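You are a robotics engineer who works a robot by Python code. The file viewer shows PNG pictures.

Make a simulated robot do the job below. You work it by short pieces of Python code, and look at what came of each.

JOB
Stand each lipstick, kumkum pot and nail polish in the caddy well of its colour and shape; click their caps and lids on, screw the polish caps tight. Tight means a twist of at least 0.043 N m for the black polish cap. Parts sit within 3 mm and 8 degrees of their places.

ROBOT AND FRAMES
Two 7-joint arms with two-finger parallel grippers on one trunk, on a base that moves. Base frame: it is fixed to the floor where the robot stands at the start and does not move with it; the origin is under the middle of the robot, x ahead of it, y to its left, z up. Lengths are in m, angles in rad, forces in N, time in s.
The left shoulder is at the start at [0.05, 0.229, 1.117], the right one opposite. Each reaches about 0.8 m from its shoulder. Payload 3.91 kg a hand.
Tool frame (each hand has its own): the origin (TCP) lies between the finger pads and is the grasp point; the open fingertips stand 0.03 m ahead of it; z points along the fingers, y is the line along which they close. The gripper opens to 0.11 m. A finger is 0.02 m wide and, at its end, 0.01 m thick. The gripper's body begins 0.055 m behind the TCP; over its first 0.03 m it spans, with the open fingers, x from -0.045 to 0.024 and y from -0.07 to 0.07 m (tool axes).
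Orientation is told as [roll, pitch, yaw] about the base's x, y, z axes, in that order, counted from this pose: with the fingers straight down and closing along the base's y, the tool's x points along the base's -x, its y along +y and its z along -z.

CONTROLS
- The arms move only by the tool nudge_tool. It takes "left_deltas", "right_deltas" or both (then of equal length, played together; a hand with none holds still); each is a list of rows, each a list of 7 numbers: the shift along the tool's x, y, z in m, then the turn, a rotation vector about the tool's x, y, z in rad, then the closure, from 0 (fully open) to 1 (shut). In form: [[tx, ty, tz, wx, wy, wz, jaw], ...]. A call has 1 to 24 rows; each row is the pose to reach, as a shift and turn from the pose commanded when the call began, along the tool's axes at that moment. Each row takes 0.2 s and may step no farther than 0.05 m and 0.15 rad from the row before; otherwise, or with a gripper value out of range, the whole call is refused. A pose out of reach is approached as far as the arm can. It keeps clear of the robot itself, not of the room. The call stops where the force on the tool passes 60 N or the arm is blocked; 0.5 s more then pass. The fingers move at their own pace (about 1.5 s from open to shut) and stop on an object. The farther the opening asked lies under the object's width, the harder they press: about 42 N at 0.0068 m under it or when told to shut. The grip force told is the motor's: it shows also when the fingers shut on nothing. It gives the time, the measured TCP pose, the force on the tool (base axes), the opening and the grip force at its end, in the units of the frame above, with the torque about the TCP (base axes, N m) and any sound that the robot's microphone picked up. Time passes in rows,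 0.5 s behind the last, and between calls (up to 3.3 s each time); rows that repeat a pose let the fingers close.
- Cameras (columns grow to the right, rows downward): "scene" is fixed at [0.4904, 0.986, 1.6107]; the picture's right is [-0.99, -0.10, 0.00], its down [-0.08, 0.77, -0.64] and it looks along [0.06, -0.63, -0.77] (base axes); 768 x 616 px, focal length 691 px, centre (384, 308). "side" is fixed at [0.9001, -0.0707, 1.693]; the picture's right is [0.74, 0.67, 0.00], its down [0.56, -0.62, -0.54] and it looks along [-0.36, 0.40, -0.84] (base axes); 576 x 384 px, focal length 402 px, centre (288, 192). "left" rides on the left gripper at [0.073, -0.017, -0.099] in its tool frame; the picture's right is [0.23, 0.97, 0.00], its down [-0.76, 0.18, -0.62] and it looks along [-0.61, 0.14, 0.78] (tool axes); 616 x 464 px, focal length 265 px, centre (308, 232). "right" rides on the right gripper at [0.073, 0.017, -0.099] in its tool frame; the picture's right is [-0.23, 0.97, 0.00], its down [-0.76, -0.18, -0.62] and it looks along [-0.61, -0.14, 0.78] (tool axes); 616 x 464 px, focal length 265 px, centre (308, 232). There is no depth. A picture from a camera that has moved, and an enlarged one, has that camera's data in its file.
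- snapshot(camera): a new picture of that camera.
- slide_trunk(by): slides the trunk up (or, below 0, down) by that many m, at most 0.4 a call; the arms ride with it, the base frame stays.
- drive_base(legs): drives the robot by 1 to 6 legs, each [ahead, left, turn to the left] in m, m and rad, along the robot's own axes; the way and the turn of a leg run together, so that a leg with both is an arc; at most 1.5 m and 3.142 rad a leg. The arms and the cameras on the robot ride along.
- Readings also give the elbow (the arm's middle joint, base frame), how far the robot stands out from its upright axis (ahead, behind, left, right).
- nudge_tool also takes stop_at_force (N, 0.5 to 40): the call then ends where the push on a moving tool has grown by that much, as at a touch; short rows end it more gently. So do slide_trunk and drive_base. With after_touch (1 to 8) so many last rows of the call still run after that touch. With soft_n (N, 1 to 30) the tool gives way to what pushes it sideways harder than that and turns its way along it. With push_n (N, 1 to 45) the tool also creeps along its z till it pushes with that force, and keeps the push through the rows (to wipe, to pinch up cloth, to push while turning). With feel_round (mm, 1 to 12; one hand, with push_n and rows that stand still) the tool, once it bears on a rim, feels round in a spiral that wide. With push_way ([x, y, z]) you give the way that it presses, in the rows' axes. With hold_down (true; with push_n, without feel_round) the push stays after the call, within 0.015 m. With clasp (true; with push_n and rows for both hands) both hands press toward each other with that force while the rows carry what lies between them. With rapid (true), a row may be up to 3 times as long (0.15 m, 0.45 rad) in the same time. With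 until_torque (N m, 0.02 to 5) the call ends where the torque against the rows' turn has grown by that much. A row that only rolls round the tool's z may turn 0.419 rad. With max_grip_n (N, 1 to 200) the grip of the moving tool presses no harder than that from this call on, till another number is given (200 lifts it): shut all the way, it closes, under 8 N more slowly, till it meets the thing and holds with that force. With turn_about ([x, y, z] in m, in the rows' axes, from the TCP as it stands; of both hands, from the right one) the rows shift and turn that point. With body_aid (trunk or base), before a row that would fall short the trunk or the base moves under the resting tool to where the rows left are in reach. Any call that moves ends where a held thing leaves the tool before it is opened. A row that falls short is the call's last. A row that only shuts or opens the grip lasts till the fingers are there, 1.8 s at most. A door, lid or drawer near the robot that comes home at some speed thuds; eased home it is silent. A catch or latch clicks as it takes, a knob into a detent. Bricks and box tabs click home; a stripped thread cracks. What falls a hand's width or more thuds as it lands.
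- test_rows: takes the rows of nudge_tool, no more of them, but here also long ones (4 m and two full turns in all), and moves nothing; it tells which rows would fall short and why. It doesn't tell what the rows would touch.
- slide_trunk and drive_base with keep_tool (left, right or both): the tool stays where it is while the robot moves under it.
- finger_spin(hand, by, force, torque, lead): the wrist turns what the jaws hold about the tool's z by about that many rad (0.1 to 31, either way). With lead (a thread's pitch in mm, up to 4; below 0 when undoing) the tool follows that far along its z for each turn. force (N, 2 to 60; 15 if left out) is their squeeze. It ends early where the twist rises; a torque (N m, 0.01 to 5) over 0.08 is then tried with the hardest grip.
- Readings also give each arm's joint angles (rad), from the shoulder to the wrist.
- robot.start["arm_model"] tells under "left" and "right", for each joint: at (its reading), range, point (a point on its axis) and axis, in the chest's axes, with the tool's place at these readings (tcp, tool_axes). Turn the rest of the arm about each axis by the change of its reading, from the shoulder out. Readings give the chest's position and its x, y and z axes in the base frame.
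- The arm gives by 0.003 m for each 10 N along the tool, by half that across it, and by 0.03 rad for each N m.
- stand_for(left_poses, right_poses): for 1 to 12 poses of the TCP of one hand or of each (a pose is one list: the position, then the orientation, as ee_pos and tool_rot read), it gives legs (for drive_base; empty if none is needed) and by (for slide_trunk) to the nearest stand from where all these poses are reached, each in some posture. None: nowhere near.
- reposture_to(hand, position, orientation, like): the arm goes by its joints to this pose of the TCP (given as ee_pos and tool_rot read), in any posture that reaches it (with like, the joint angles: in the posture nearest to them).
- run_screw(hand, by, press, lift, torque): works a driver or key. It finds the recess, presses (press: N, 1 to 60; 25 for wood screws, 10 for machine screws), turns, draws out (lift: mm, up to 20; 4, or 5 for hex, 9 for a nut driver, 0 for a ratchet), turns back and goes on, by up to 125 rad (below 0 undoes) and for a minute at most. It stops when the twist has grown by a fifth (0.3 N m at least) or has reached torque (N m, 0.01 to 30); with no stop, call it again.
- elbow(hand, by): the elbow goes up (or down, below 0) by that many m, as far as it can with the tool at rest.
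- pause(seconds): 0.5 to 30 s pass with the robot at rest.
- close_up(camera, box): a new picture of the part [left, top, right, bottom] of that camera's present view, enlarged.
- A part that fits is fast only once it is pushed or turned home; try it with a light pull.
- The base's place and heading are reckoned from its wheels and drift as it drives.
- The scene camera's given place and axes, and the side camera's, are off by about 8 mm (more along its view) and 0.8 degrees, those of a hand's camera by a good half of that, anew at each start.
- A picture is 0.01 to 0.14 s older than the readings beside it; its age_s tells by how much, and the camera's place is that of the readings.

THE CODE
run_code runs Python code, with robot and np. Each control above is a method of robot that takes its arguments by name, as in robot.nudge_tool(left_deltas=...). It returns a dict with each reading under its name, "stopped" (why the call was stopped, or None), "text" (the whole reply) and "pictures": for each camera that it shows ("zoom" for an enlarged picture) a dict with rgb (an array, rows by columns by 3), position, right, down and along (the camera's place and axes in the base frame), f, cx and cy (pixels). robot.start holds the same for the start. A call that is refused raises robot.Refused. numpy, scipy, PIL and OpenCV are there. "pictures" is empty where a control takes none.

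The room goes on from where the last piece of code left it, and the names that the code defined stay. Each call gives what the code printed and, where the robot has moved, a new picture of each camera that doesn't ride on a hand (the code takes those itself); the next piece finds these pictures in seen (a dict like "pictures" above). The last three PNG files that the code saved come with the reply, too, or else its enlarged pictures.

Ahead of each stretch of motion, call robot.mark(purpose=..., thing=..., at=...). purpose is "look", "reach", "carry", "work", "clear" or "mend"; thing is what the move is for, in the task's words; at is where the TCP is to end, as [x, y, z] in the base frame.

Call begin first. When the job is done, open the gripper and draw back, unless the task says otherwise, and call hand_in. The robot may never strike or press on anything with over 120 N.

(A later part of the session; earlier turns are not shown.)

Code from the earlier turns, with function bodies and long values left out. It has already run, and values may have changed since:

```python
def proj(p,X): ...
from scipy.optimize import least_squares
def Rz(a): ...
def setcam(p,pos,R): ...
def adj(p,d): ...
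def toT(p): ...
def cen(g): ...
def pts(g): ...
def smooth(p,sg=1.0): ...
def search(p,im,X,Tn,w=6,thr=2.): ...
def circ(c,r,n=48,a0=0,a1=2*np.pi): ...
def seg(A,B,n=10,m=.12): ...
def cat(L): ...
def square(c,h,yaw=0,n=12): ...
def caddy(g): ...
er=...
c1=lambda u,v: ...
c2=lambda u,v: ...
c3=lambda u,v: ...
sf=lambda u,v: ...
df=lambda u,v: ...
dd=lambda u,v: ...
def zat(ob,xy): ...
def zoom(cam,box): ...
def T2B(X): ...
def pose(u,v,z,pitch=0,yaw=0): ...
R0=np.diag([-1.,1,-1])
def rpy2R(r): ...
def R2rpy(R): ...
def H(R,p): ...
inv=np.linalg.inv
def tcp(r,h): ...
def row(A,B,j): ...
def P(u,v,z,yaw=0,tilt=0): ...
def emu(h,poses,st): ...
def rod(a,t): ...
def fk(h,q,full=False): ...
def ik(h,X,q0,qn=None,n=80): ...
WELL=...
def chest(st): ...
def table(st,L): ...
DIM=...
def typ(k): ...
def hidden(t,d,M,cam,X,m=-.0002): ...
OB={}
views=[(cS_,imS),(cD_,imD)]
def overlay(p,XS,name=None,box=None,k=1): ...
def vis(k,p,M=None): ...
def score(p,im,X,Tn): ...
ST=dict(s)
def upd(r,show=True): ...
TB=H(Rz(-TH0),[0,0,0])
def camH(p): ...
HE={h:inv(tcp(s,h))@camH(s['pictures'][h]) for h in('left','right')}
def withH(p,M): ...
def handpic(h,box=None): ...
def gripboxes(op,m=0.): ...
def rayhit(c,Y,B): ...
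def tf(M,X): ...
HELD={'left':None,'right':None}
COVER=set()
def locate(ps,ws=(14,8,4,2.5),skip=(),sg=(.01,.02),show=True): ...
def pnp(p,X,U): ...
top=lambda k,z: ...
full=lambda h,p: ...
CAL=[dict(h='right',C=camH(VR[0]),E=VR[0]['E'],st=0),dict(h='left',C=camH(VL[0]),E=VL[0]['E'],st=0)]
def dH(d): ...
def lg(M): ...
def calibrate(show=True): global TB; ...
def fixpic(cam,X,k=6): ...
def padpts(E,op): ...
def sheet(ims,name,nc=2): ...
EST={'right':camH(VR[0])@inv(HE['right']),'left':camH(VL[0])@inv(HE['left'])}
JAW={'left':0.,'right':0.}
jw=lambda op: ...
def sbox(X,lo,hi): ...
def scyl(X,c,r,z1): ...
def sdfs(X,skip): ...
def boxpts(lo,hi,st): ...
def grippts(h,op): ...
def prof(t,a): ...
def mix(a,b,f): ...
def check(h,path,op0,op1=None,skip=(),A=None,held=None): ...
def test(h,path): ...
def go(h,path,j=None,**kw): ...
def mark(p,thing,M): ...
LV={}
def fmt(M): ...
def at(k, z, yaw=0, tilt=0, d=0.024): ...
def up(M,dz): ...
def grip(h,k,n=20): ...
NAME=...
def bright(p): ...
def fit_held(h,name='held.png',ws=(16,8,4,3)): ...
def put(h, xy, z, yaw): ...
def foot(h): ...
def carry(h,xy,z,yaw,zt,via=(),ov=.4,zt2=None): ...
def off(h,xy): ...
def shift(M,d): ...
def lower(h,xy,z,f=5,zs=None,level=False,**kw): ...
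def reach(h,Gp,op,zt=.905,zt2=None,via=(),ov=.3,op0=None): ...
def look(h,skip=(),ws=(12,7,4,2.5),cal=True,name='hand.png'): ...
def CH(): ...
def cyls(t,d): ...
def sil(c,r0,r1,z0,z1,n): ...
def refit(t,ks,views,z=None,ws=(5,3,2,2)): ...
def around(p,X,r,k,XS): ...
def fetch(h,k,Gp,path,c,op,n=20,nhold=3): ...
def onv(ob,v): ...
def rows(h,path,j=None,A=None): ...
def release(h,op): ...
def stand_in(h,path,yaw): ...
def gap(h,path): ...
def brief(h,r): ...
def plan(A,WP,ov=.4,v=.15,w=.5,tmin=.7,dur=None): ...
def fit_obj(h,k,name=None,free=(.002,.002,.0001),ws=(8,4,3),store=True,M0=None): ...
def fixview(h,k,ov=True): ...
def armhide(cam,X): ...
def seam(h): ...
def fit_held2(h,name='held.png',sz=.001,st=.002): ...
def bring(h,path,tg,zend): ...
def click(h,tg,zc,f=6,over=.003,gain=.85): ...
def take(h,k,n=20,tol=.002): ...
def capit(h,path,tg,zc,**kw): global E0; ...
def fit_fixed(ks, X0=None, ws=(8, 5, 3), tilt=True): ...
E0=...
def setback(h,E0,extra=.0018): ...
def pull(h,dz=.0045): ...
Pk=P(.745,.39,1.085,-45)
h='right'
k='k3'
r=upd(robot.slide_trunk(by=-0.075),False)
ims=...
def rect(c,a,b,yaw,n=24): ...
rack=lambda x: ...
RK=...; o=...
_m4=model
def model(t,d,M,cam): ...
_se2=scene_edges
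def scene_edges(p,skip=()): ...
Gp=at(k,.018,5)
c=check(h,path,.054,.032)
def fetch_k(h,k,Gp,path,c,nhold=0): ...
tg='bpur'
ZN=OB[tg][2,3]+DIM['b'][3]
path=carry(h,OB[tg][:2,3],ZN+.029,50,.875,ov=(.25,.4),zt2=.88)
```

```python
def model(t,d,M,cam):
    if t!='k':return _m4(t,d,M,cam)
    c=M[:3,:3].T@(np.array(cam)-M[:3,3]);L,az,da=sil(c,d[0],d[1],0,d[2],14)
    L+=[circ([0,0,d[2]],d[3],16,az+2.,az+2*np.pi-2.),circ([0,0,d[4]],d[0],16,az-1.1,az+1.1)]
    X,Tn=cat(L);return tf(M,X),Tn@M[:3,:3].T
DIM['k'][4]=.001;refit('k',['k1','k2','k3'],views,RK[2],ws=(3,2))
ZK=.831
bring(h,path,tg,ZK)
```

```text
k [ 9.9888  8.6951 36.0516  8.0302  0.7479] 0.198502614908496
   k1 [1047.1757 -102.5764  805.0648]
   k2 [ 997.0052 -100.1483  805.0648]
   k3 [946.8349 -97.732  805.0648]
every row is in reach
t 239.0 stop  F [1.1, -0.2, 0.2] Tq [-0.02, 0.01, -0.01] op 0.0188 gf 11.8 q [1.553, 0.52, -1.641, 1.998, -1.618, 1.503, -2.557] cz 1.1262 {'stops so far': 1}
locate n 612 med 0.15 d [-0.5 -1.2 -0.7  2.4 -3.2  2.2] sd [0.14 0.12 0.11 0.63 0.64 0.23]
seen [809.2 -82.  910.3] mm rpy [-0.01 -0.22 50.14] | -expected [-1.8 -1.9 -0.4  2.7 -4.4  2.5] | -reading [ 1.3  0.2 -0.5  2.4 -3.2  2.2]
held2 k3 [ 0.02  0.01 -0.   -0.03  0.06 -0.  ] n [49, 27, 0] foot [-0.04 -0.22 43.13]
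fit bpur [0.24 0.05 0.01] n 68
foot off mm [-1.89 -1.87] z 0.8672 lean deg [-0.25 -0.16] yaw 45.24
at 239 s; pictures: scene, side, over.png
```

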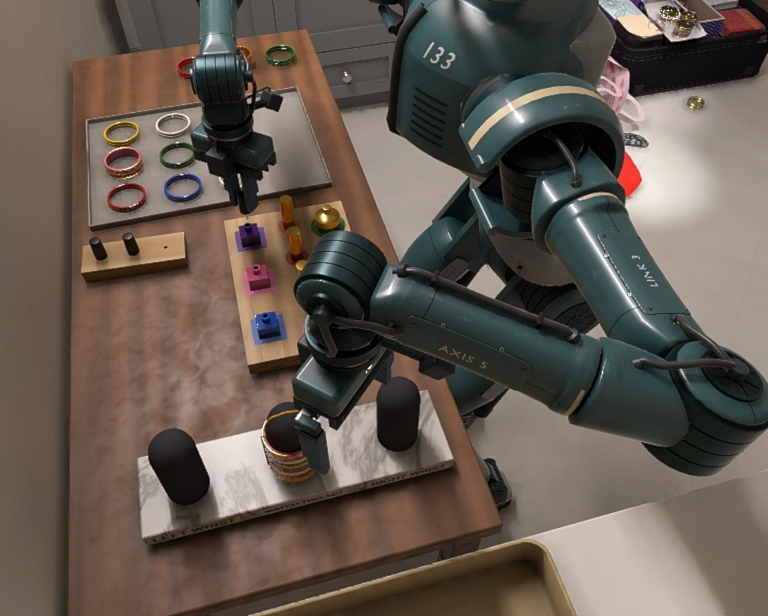

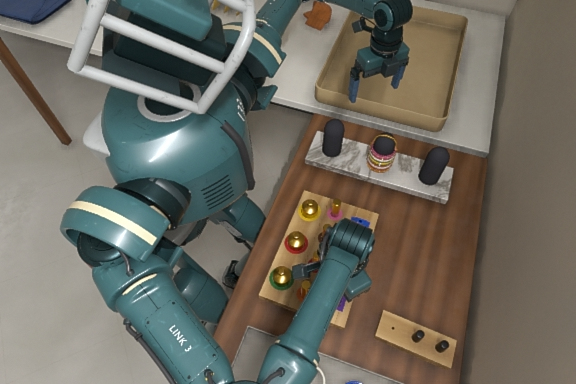

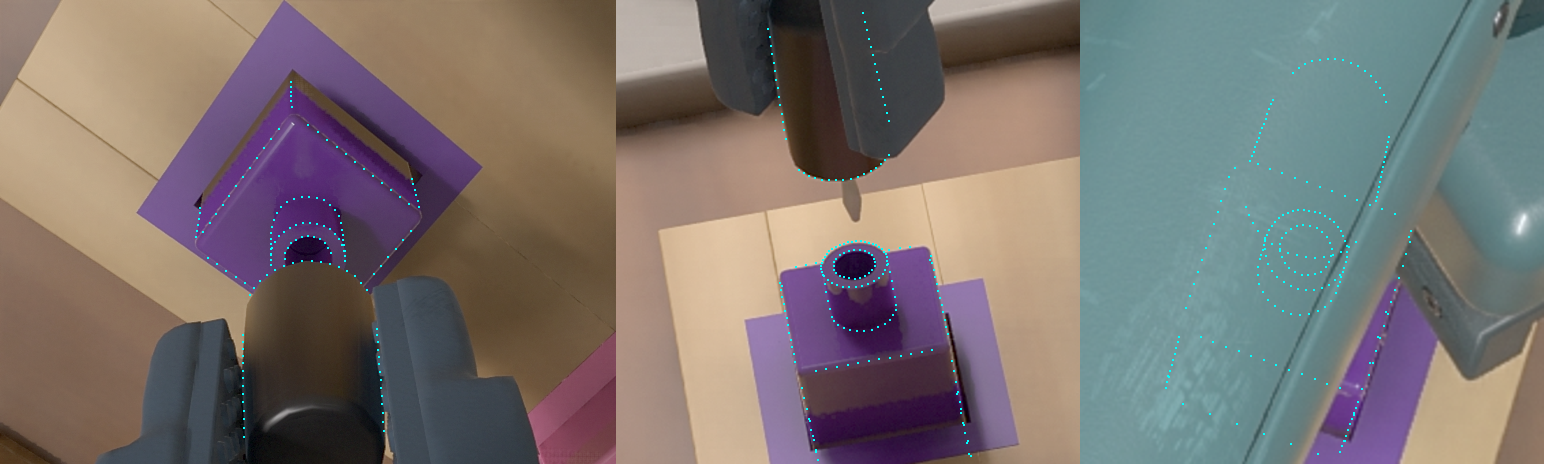

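```python
r=click(h,tg,.829,f=3,over=.003,gain=.9)
fit_held2(h,None);sheet([fit_obj(h,tg)]+fixview(h,tg),'over.png',3);off(h,OB[tg][:2,3]);print(ST['text'])
```

```text
t 241.6 stop stopped in row 11 (right hand): the force on the tool changed by as much as was asked; the commanded pose now  F [0.0, -1.0, 0.3] Tq [-0.01, -0.01, 0.03] op 0.0187 gf 11.9 q [1.492, 0.506, -1.686, 1.969, -1.696, 1.454, -2.562] cz 1.1262 {'stops so far': 1}
locate n 404 med 0.11 d [ 0.9 -0.3 -0.4  0.4 -2.7  2.6] sd [0.11 0.12 0.1  0.73 0.59 0.25]
seen [811.8 -80.  875. ] mm rpy [-0.12 -0.18 50.05] | -expected [ 1.1 -0.1 -0.2  0.4 -2.7  2.6] | -reading [ 1.1 -0.1 -0.2  0.4 -2.7  2.6]
foot off mm [ 0.68 -0.02] z 0.8319 lean deg [-0.3  -0.05] yaw 45.15
held2 k3 [-0.08 -0.04 -0.11 -0.06  0.29  0.01] n [46, 28, 0] foot [-0.11 -0.26 43.02]
fit bpur [ 0.06 -0.54 -0.01] n 22
foot off mm [0.69 0.56] z 0.832 lean deg [-0.29 -0.04] yaw 45.15
clock: 241.6
left_ee_pos: [0.5397, 0.6301, 1.0105]
left_tool_rot: [-0.002, 0.006, -0.404]
left_ft_force: [-0.9, -0.1, 0.3]
left_torque: [0.02, -0.02, 0.02]
left_opening: 0.1098
left_grasp_force: 0.1
left_joint angles: [1.349, 1.651, -1.084, 2.196, 1.745, -1.78, -0.195]
left_elbow: [0.251, 0.6702, 1.1372]
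right_ee_pos: [0.776, 0.2209, 0.8743]
right_tool_rot: [0.0, -0.002, 1.252]
right_ft_force: [0.0, -1.0, 0.3]
right_torque: [-0.01, -0.01, 0.03]
right_opening: 0.0187
right_grasp_force: 11.9
right_joint angles: [1.492, 0.506, -1.686, 1.969, -1.696, 1.454, -2.562]
right_elbow: [0.8321, -0.0693, 1.0997]
right joints allow a turn about the tool's z of: [5.76, -0.349]
trunk travel left (down, up): [-0.346, 0.157]
robot x, y, heading: [0.4011, 0.1516, 0.359]
stands out: [0.437, 0.295, 0.602, 0.42]
chest position: [0.3992, 0.1509, 1.1262]
chest axes: [[0.9363, 0.3513, 0.0001], [-0.3513, 0.9363, 0.0], [-0.0001, -0.0001, 1.0]]
stops so far: 1
stopped in row 11 (right hand): the force on the tool changed by as much as was asked; the commanded pose now lies on the row's line, as far along as the tool got
at 242 s; pictures: scene, side, over.png
```

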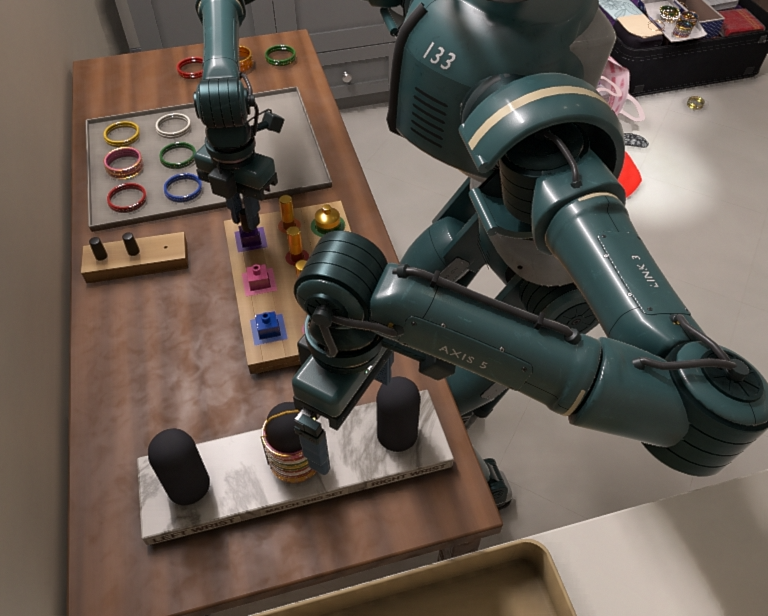

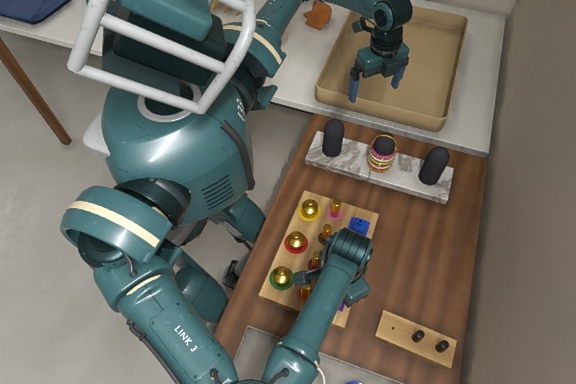

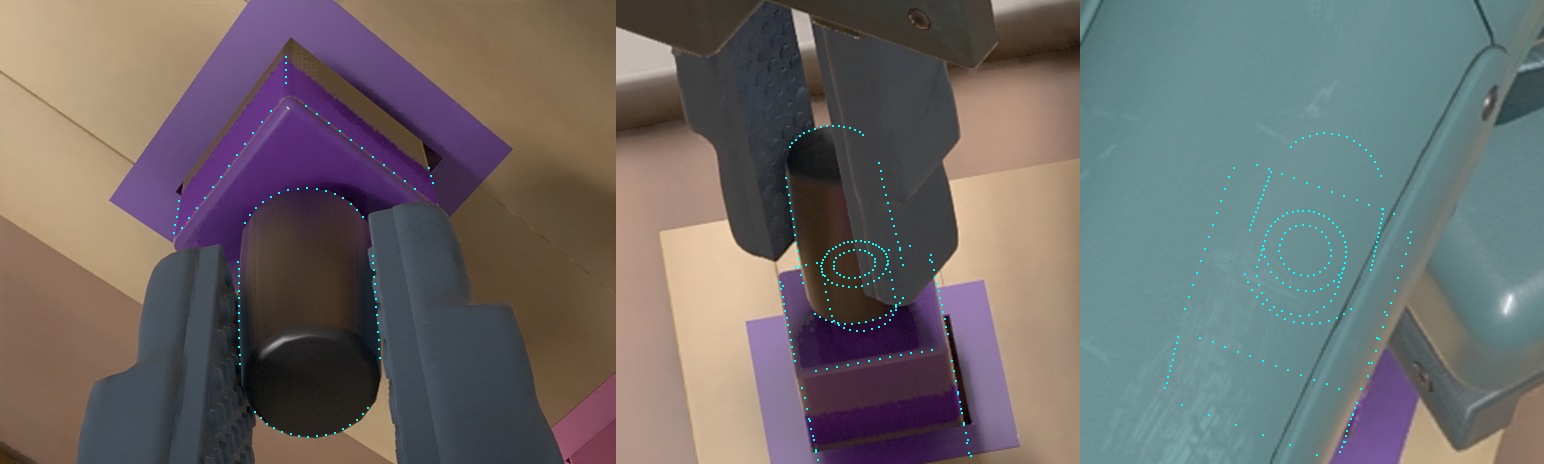

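```python
mark('work',NAME[k],up(EST[h],-.003))
r=upd(robot.finger_spin(hand=h,by=14.0,force=15,torque=0.065,lead=2.5))
EST[h]=TB@tcp(ST,h);look(h,skip=[tg],cal=False)
sheet(fixview(h,tg,False),'o1.png')
```

```text
clock: 272.6
left_ee_pos: [0.5398, 0.6302, 1.0105]
left_tool_rot: [-0.002, 0.006, -0.404]
left_ft_force: [-0.4, -0.5, 0.7]
left_mean force: [0.08, 0.08, -0.13]
left_torque: [0.0, -0.03, 0.02]
left_opening: 0.1098
left_grasp_force: 0.1
left_joint angles: [1.349, 1.651, -1.084, 2.196, 1.744, -1.78, -0.195]
left_elbow: [0.251, 0.6702, 1.1372]
right_ee_pos: [0.7749, 0.2204, 0.872]
right_tool_rot: [0.003, 0.009, -0.808]
right_ft_force: [-0.7, 1.0, 0.0]
right_mean force: [-0.11, 0.23, -0.31]
right_torque: [-0.01, -0.02, 0.01]
right_opening: 0.0301
right_grasp_force: 0.0
right_joint angles: [1.319, 0.517, -1.51, 1.976, -1.798, 1.587, -0.524]
right_elbow: [0.8277, -0.0774, 1.0591]
trunk travel left (down, up): [-0.346, 0.157]
robot x, y, heading: [0.4011, 0.1516, 0.359]
stands out: [0.438, 0.295, 0.602, 0.422]
chest position: [0.3992, 0.151, 1.1262]
chest axes: [[0.9363, 0.3513, 0.0], [-0.3513, 0.9363, 0.0], [0.0, 0.0, 1.0]]
stops so far: 1
fingers rolled: 12.479
strokes: 6
stopped: the twist at the wrist rose to the torque asked for
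locate n 281 med 0.08 d [ 0.5  0.5 -1.5  0.8 -4.  -0.4] sd [0.12 0.25 0.13 1.51 0.63 0.3 ]
seen [810.4 -79.4 871.4] mm rpy [  0.36   0.43 -68.15] | -expected [ 0.9  0.6 -1.5  0.8 -4.  -0.4] | -reading [ 0.9  0.6 -1.5  0.8 -4.  -0.4]
at 273 s; pictures: scene, side, hand.png, o1.png
```

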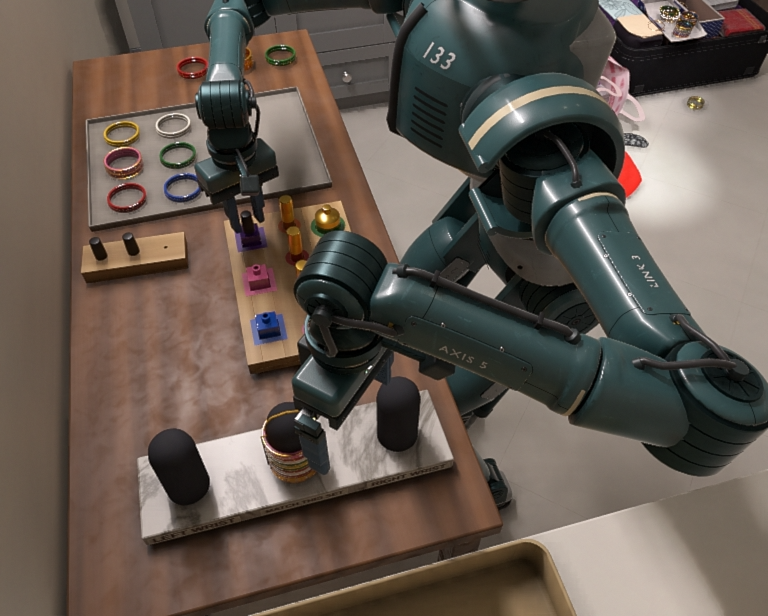

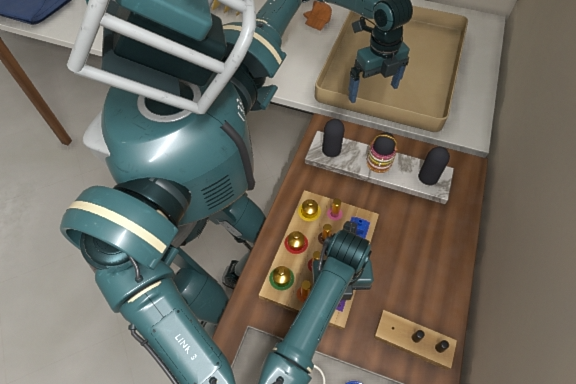

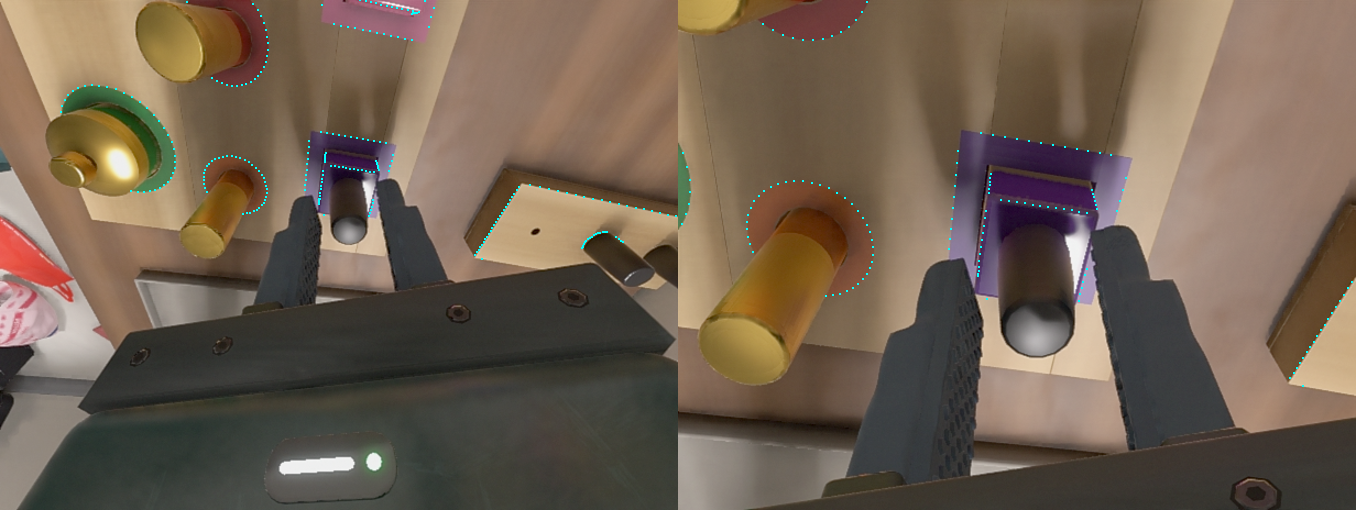

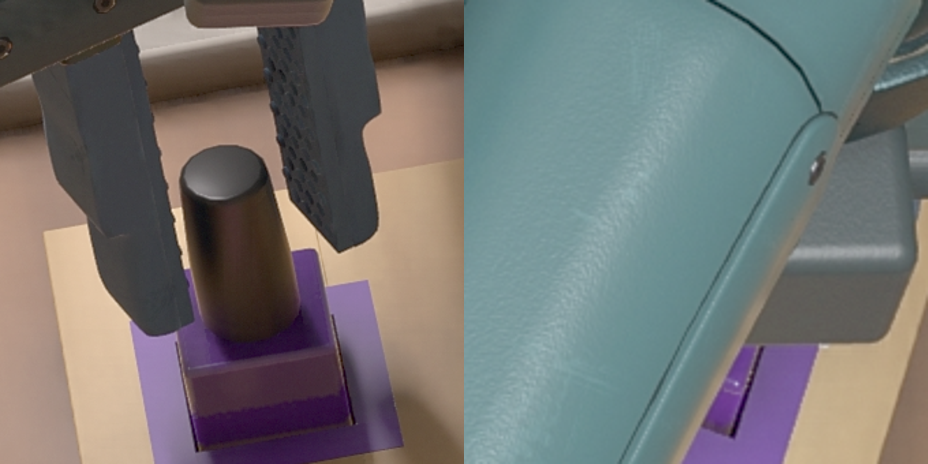

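```python
fit_held2(h,sz=.002,st=.01);fit_held2(h,sz=.002,st=.01);off(h,OB[tg][:2,3])
F=foot(h);OB[k]=H(np.eye(3),F[:3,3])
im,x=fit_fixed([tg],ws=(8,5,3));sheet(im,'o1.png');print(r.get('heard'), OB[tg][2,3]+.035)
```

```text
held2 k3 [-0.98  0.41  1.41 -0.02 -6.97 -0.18] n [47, 26, 0] foot [-1.23  0.16 44.43]
held2 k3 [-0.05 -0.    0.07  0.01 -1.9   0.03] n [52, 28, 0] foot [-1.31  0.15 44.49]
foot off mm [-0.32  0.49] z 0.8269 lean deg [-0.31 -0.  ] yaw -73.05
['bpur'] shift mm [-1.21 17.9  14.39] turn deg [ 4.58  1.7  -0.75] n [63, 0] | off well [-0.83 17.2 ] z [0.8067]
None 0.8272828256017475
at 273 s; pictures: held.png, o1.png
```

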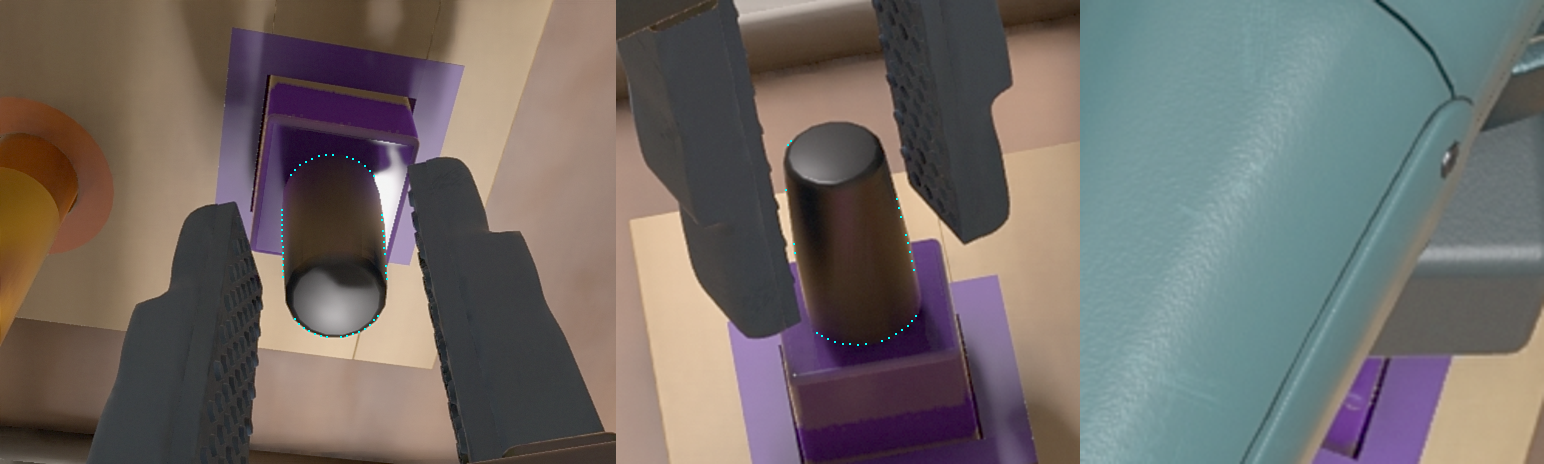

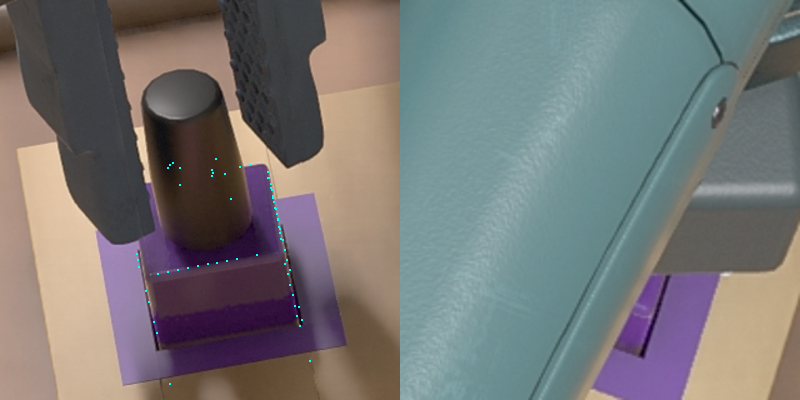

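```python
mark('work',NAME[k],EST[h])
A=EST[h]@H(np.eye(3),[-.001,0,0])
go(h,[A]*4,1.,max_grip_n=9)
r=go(h,[A@dH([0,0,0,0,0,a]) for a in np.arange(1,13)*.04],until_torque=0.065)
print(r['text']);print('turned',lg(inv(A)@TB@tcp(ST,h))[3:])
```

```text
t 274.4 stop  F [-0.3, -0.2, 1.0] Tq [0.04, -0.02, -0.02] op 0.018 gf 8.8 q [1.319, 0.52, -1.51, 1.977, -1.798, 1.587, -0.527] cz 1.1262 {'right_mean force': [0.26, 0.34, 0.13], 'stops so far': 1}
t 275.4 stop stopped in row 4 (right hand): the torque grew by the amount asked; the commanded pose is now the measured one F [-0.9, -0.4, 0.2] Tq [0.02, 0.01, -0.03] op 0.0186 gf 10.7 q [1.314, 0.518, -1.503, 1.976, -1.801, 1.592, -0.449] cz 1.1262 {'stops so far': 1}
clock: 275.4
left_ee_pos: [0.5398, 0.6302, 1.0106]
left_tool_rot: [-0.002, 0.006, -0.404]
left_ft_force: [0.2, 0.3, -0.4]
left_torque: [-0.03, -0.01, 0.01]
left_opening: 0.1098
left_grasp_force: 0.2
left_joint angles: [1.349, 1.651, -1.084, 2.196, 1.745, -1.78, -0.195]
left_elbow: [0.251, 0.6702, 1.1372]
right_ee_pos: [0.7755, 0.2211, 0.87]
right_tool_rot: [0.004, 0.009, -0.887]
right_ft_force: [-0.9, -0.4, 0.2]
right_torque: [0.02, 0.01, -0.03]
right_opening: 0.0186
right_grasp_force: 10.7
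right_joint angles: [1.314, 0.518, -1.503, 1.976, -1.801, 1.592, -0.449]
right_elbow: [0.827, -0.0774, 1.0555]
right joints allow a turn about the tool's z of: [3.491, -2.443]
trunk travel left (down, up): [-0.346, 0.157]
robot x, y, heading: [0.4011, 0.1516, 0.359]
stands out: [0.438, 0.295, 0.602, 0.423]
chest position: [0.3992, 0.151, 1.1262]
chest axes: [[0.9363, 0.3513, 0.0], [-0.3513, 0.9363, 0.0], [0.0, 0.0, 1.0]]
stops so far: 1
stopped in row 4 (right hand): the torque grew by the amount asked; the commanded pose is now the measured one
turned [0.0023 0.0003 0.0786]
at 275 s; pictures: scene, side
```

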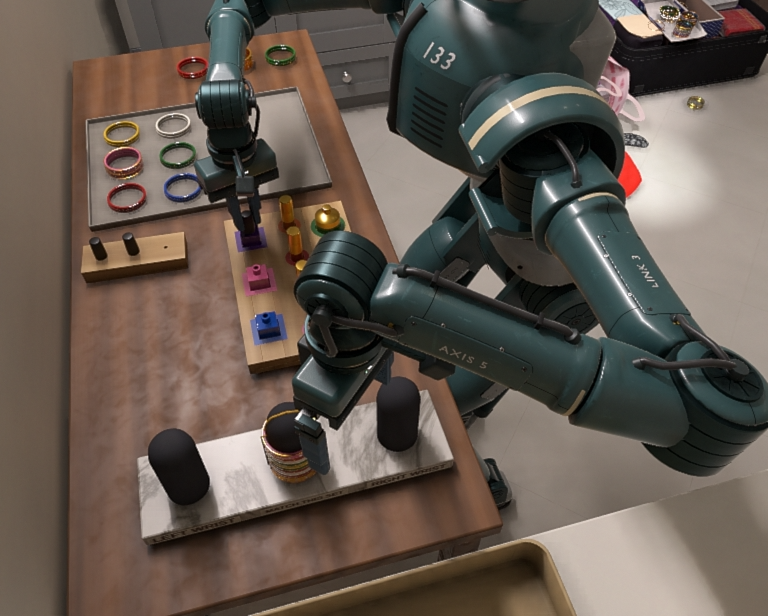

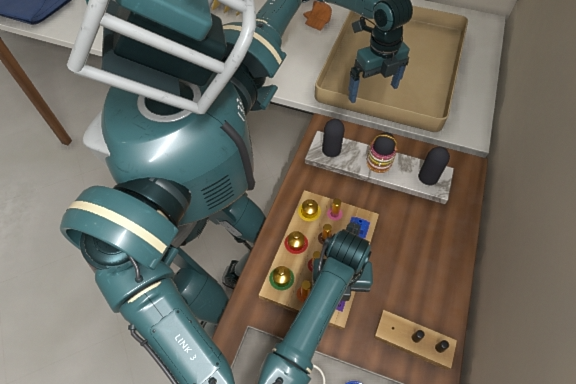

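```python
look(h,name=None,cal=False,skip=[tg]);Fk=OB[k].copy();COVER|={tg,k}
release(h,.032);OB[k]=Fk
k='k2';Gp=at(k,.018,-10);path,c=reach(h,up(Gp,.012),.032,.915,.90,ov=(.3,.4))
fetch_k(h,k,Gp,path,c)
tg='bpink';ZN=OB[tg][2,3]+DIM['b'][3]
path=carry(h,OB[tg][:2,3],ZN+.027,45,.875,ov=(.25,.4),zt2=.878);test(h,path)
```

```text
locate n 304 med 0.08 d [-0.  -0.9  0.4 -0.4 -2.7  0.7] sd [0.11 0.2  0.1  1.2  0.57 0.27]
seen [810.6 -80.5 871.3] mm rpy [  0.33   0.41 -72.61] | -expected [ 0.3 -0.9  0.5 -0.4 -2.7  0.7] | -reading [ 0.3 -0.9  0.5 -0.4 -2.7  0.7]
t 276.0 stop  F [0.2, 0.5, 0.4] Tq [0.01, 0.01, -0.02] op 0.0323 gf 0.1 q [1.314, 0.518, -1.503, 1.976, -1.801, 1.592, -0.449] cz 1.1262 {'right_mean force': [-0.25, -0.1, -0.27], 'stops so far': 1}
locate n 306 med 0.09 d [-0.1 -0.3  0.1 -1.7 -0.9  2.5] sd [0.11 0.24 0.12 1.44 0.57 0.28]
seen [810.6 -80.5 871.4] mm rpy [  0.33   0.42 -72.63] | -expected [ 0.1 -0.   0.   0.2  0.2 -0.2] | -reading [ 0.3 -0.9  0.5 -1.7 -0.9  2.5]
rows 16 clear: k3 6@0 k2 6@14 bpur 10@0 g4 23@0 rack 24@15 lor 27@0 | held: 
every row is in reach
t 279.6 stop  F [-0.5, -0.3, 0.4] Tq [-0.02, 0.01, -0.01] op 0.0323 gf 0.0 q [1.389, 0.279, -1.513, 1.119, -1.73, 1.497, -2.149] cz 1.1262 {'stops so far': 1}
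locate n 198 med 0.07 d [ 0.5 -0.9  0.1 -0.4  0.9  0.9] sd [0.32 0.3  0.17 1.78 1.91 1.  ]
seen [ 997.  -101.4  859. ] mm rpy [ 0.26  0.06 -9.92] | -expected [-0.  -1.3 -0.1  4.6  0.2  1.4] | -reading [ 0.9 -0.5  0.1 -0.4  0.9  0.9]
t 280.6 stop  F [0.4, -0.4, -0.1] Tq [0.01, 0.01, -0.02] op 0.0323 gf 0.1 q [1.374, 0.264, -1.524, 1.098, -1.74, 1.484, -2.15] cz 1.1262 {'stops so far': 1}
locate n 199 med 0.09 d [ 1.   0.   0.3 -4.2  4.2  2.9] sd [0.35 0.41 0.18 2.71 2.21 1.19]
seen [996.8 -99.7 847.3] mm rpy [ -0.51   0.15 -10.03] | -expected [-0.2  0.5  0.2 -8.3  4.1 -0.6] | -reading [ 1.4 -0.9  0.1 -4.2  4.2  2.9]
axis at pad [-0.31 -0.21 24.  ] foot [-0.4 -0.  42.2] mm rpy [ -0.48  -0.23 -10.03]
t 282.1 stop  F [-0.2, -0.4, 0.3] Tq [0.03, -0.02, 0.0] op 0.0189 gf 12.0 q [1.374, 0.264, -1.524, 1.098, -1.74, 1.484, -2.15] cz 1.1262 {'right_mean force': [0.22, -0.15, -0.21], 'stops so far': 1}
held2 k2 [-0.04 -0.01 -0.11  0.02 -0.11  0.12] n [39, 15, 0] foot [-0.4  -0.01 42.09]
rows 16 clear: rack 15@0 k1 28@0 | held: rack -21@0 bpink 3@15 table 4@0
every row is in reach
at 282 s; pictures: scene, side, hand.png, held.png
```

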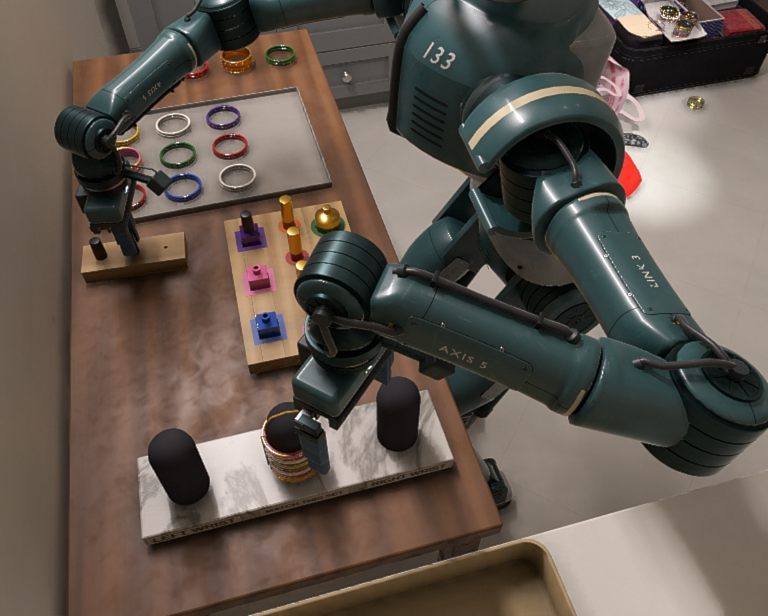

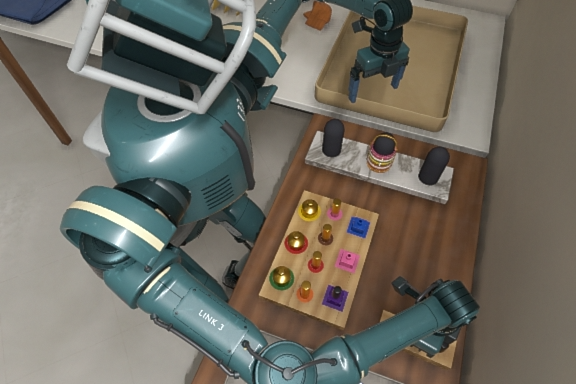

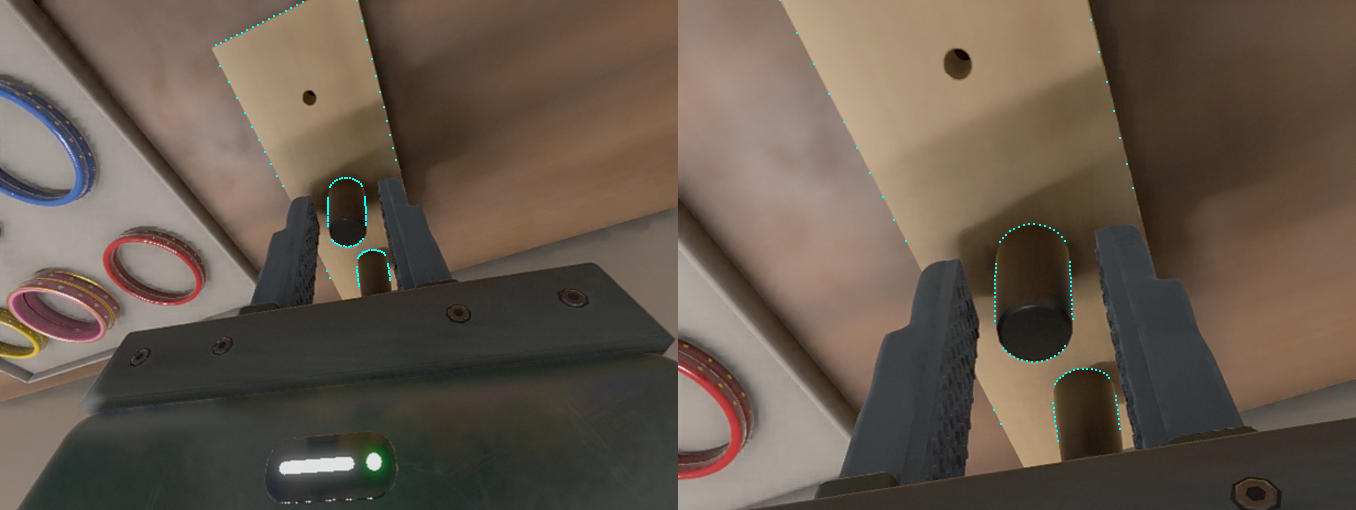

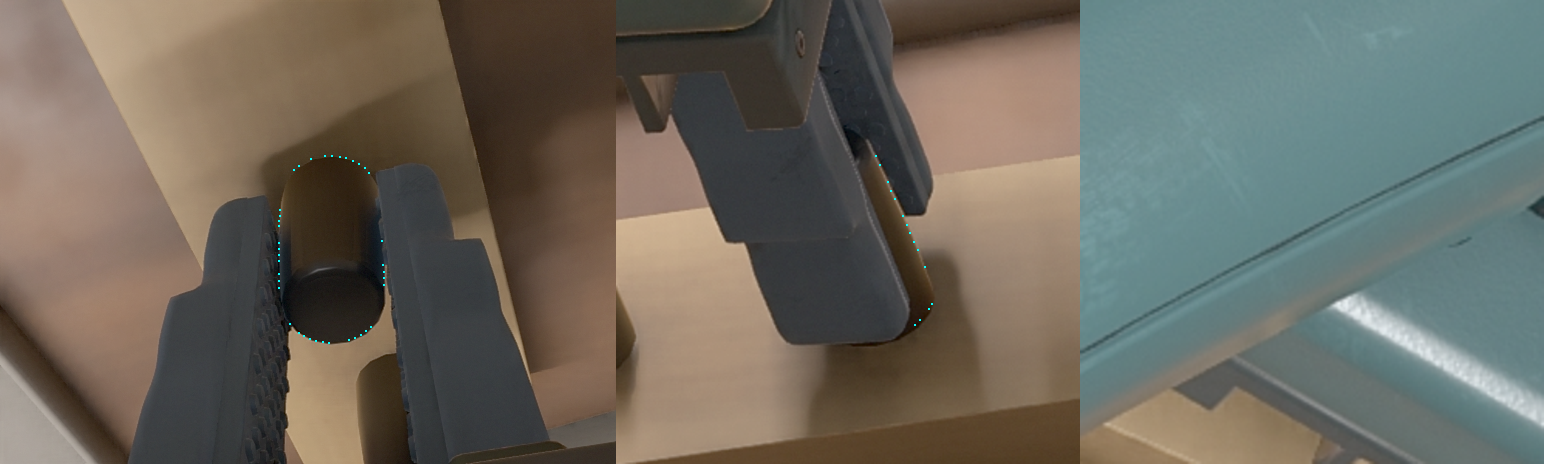

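```python
def screw(h,tg,yaw=45):
    k,M=HELD[h];HELD[h]=(k,H(R0,M[:3,3]))
    path=carry(h,OB[tg][:2,3],ZN+.028,yaw,.875,ov=(.25,.4),zt2=.879);gap(h,path)
    bring(h,path,tg,.8315)
    assert np.linalg.norm(foot(h)[:2,3]-OB[tg][:2,3])<.005 and np.abs(foot(h)[:2,2]).max()<.02
    r=click(h,tg,.8315,f=3,over=.0025,gain=.85)
    assert .8305<foot(h)[2,3]<.8335 and np.linalg.norm(foot(h)[:2,3]-OB[tg][:2,3])<.0016
    mark('work',NAME[k],up(EST[h],-.005))
    r=upd(robot.finger_spin(hand=h,by=15.0,force=15,torque=0.07,lead=2.5),False);brief(h,r)
    EST[h]=TB@tcp(ST,h);look(h,skip=[tg],cal=False,name=None)
    fit_held2(h,None,sz=.002,st=.01);fit_held2(h,sz=.002,st=.01);off(h,OB[tg][:2,3])
screw(h,tg)
```

```text
rows 16 clear: rack 15@0 k1 28@0 | held: rack -21@0 table 4@0 bpink 4@15
gap to other hand 257, forearm 296 mm
every row is in reach
t 285.7 stop  F [-0.2, 0.1, -1.2] Tq [-0.04, 0.0, -0.02] op 0.0189 gf 12.2 q [1.45, 0.209, -1.538, 1.784, -1.684, 1.602, -2.377] cz 1.1262 {'stops so far': 1}
locate n 659 med 0.12 d [-0.1 -0.8 -0.2  0.8 -3.3  1. ] sd [0.14 0.13 0.07 0.61 0.66 0.19]
seen [810.3  13.9 908.1] mm rpy [ 0.04 -0.17 44.98] | -expected [-0.7 -0.7 -0.7  2.7 -1.6 -0.4] | -reading [ 1.2 -0.6  0.8  0.8 -3.3  1. ]
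held2 k2 [-0.16 -0.18  0.18 -0.08 -0.04  0.11] n [44, 25, 0] foot [-0.56 -0.18 42.28]
fit bpink [ 0.09 -0.37  0.01] n 80
foot off mm [-0.53 -0.23] z 0.8658 lean deg [-0.09 -0.16] yaw 44.97
t 288.6 stop stopped in row 11 (right hand): the force on the tool changed by as much as was asked; the commanded pose now  F [0.0, -0.5, 0.1] Tq [0.0, -0.01, 0.01] op 0.0189 gf 12.5 q [1.4, 0.206, -1.588, 1.765, -1.745, 1.55, -2.386] cz 1.1262 {'stops so far': 1}
locate n 464 med 0.1 d [ 0.3 -0.1 -1.2 -0.5 -2.6 -0.1] sd [0.12 0.11 0.06 0.59 0.68 0.19]
seen [810.6  14.6 874.4] mm rpy [ 0.02 -0.09 44.91] | -expected [ 0.5 -0.2 -1.  -0.5 -2.6 -0.1] | -reading [ 0.5 -0.2 -1.  -0.5 -2.6 -0.1]
foot off mm [-0.22  0.37] z 0.8321 lean deg [-0.04 -0.08] yaw 44.91
t 319.4 stop the twist at the wrist rose to the torque asked for F [0.0, 0.0, 0.2] Tq [0.04, -0.01, -0.03] op 0.0297 gf 0.0 q [1.361, 0.208, -1.559, 1.759, -1.773, 1.574, -0.208] cz 1.1262 {'right_mean force': [-0.09, 0.23, -0.11], 'stops so far': 1, 'fingers rolled': 12.566, 'strokes': 6}
locate n 280 med 0.11 d [-0.3  0.4  0.4 -0.9 -2.2  1.8] sd [0.13 0.11 0.09 0.68 0.74 0.28]
seen [810.8  15.3 870.5] mm rpy [ -0.14   0.23 -80.46] | -expected [ 0.   0.3  0.4 -0.9 -2.2  1.8] | -reading [ 0.   0.3  0.4 -0.9 -2.2  1.8]
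held2 k2 [ 0.12  0.39  1.49 -0.07 -0.1  -0.27] n [41, 18, 0] foot [-0.44  0.2  43.77]
held2 k2 [-0.08 -0.01  0.18 -0.05  2.22  0.03] n [44, 19, 0] foot [-0.47  0.19 43.95]
foot off mm [-0.49  0.5 ] z 0.8266 lean deg [ 0.19 -0.32] yaw -80.45
at 319 s; pictures: scene, side, over.png, held.png
```

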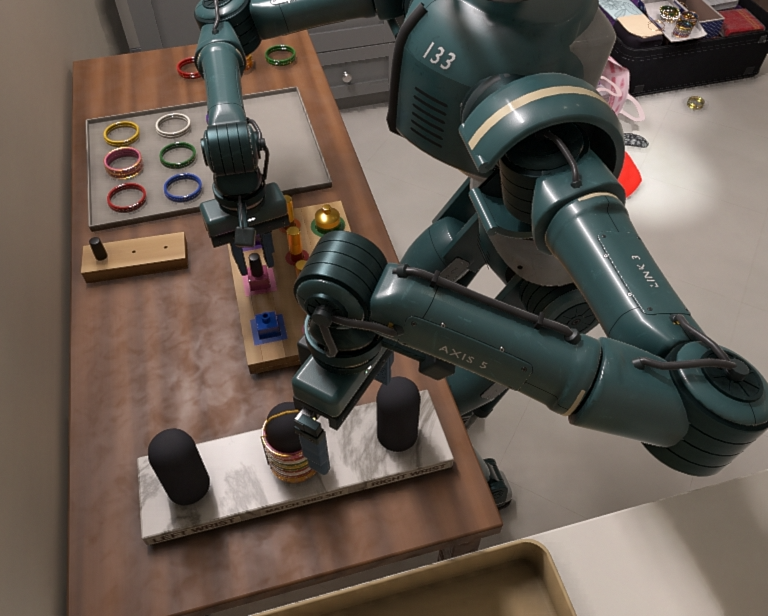

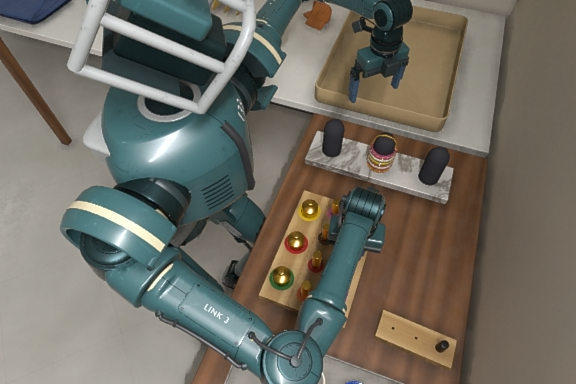

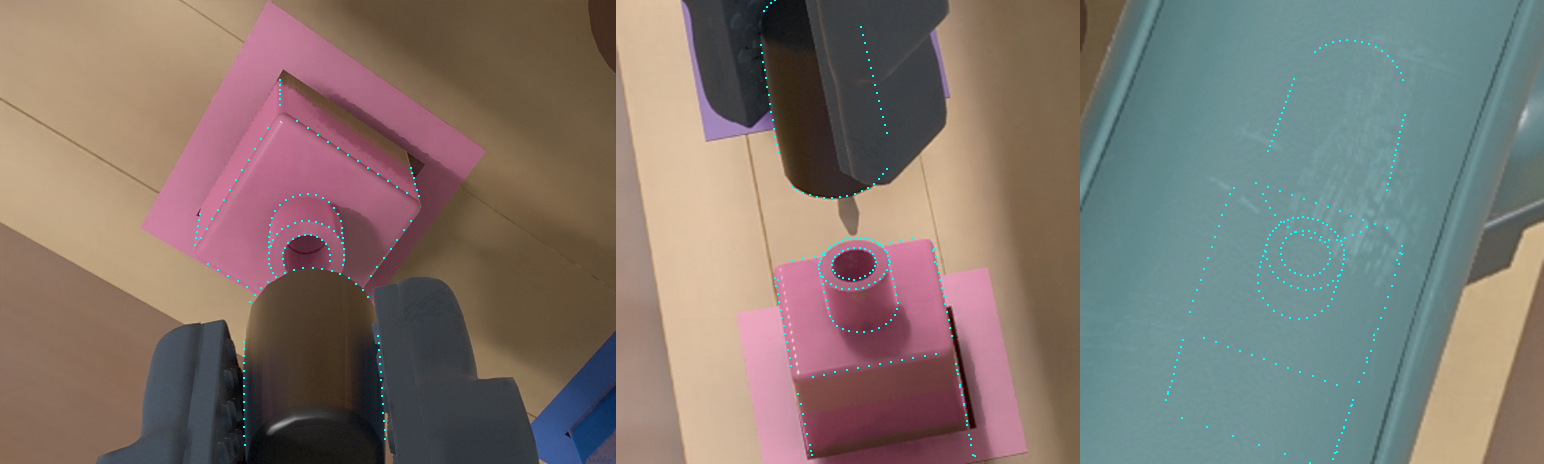

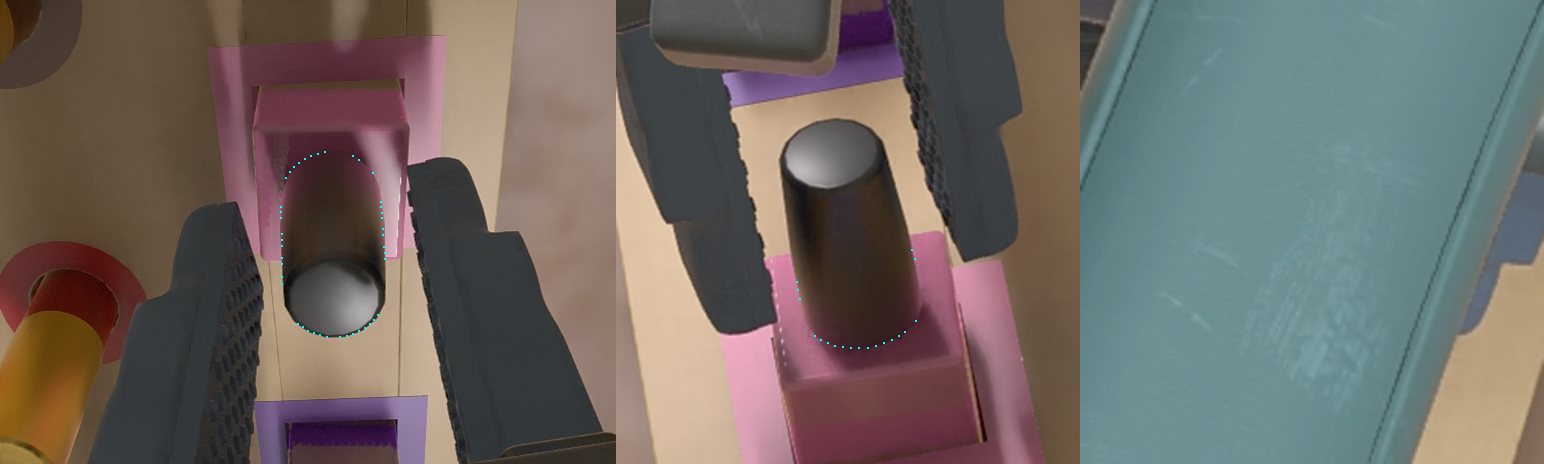

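```python
OB[k]=H(np.eye(3),foot(h)[:3,3]);HELD[h]=None;COVER|={tg,k};JAW[h]=jw(.033)
k='k1';Gp=at(k,.018,0);path,c=reach(h,up(Gp,.012),.032,.915,.895,ov=(.3,.35))
print(ik(h,inv(CH())@Gp,[1.37,.15,-1.52,.8,-1.74,1.48,-2.4])[0])
fetch_k(h,k,Gp,path,c)
tg='bblue'
```

```text
rows 19 clear: k2 5@0 k1 6@17 bpink 9@0 wall 16@17 rack 24@18 g3 30@0 | held: 
[ 1.39    0.0802 -1.5027  0.6687 -1.7242  1.4617 -2.5731]
every row is in reach
t 323.6 stop  F [0.3, 0.4, -0.3] Tq [-0.03, -0.01, 0.0] op 0.0324 gf 0.0 q [1.426, 0.089, -1.546, 0.689, -1.672, 1.468, -2.559] cz 1.1262 {'stops so far': 1}
locate n 137 med 0.09 d [ 1.1 -0.4 -0.2  0.4  1.2 -0.5] sd [0.48 0.32 0.27 1.87 2.72 1.48]
seen [1047.6 -102.7  858.7] mm rpy [-0.09  0.15 -0.03] | -expected [ 0.4 -0.1 -0.4 -1.5  2.6 -0.5] | -reading [ 1.6 -0.7 -0.1  0.4  1.2 -0.5]
t 324.6 stop  F [0.7, -0.4, 0.5] Tq [0.0, 0.0, 0.0] op 0.0324 gf 0.0 q [1.407, 0.08, -1.552, 0.67, -1.679, 1.447, -2.567] cz 1.1262 {'stops so far': 1}
locate n 147 med 0.13 d [ 1.3  0.1  0.6 -1.1  4.3  2.7] sd [0.54 0.44 0.24 2.66 3.23 2.31]
seen [1047.5 -101.7  846.4] mm rpy [-0.17  0.33  0.15] | -expected [ 0.3  0.9 -0.6 -3.   5.7  2.6] | -reading [ 1.4 -0.5  1.2 -1.1  4.3  2.7]
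axis at pad [ 0.2  -0.82 24.  ] foot [ 0.1 -0.8 41.4] mm rpy [-0.17 -0.33  0.15]
t 326.1 stop  F [-0.4, 0.1, 0.0] Tq [-0.01, 0.02, -0.04] op 0.019 gf 12.5 q [1.405, 0.086, -1.55, 0.679, -1.677, 1.443, -2.566] cz 1.1262 {'right_mean force': [-0.19, 0.28, -0.09], 'stops so far': 1}
held2 k1 [-0.25 -0.14 -0.09  0.1   0.12  0.13] n [51, 10, 0] foot [-0.14 -0.15 41.26]
at 326 s; pictures: scene, side, hand.png, held.png
```

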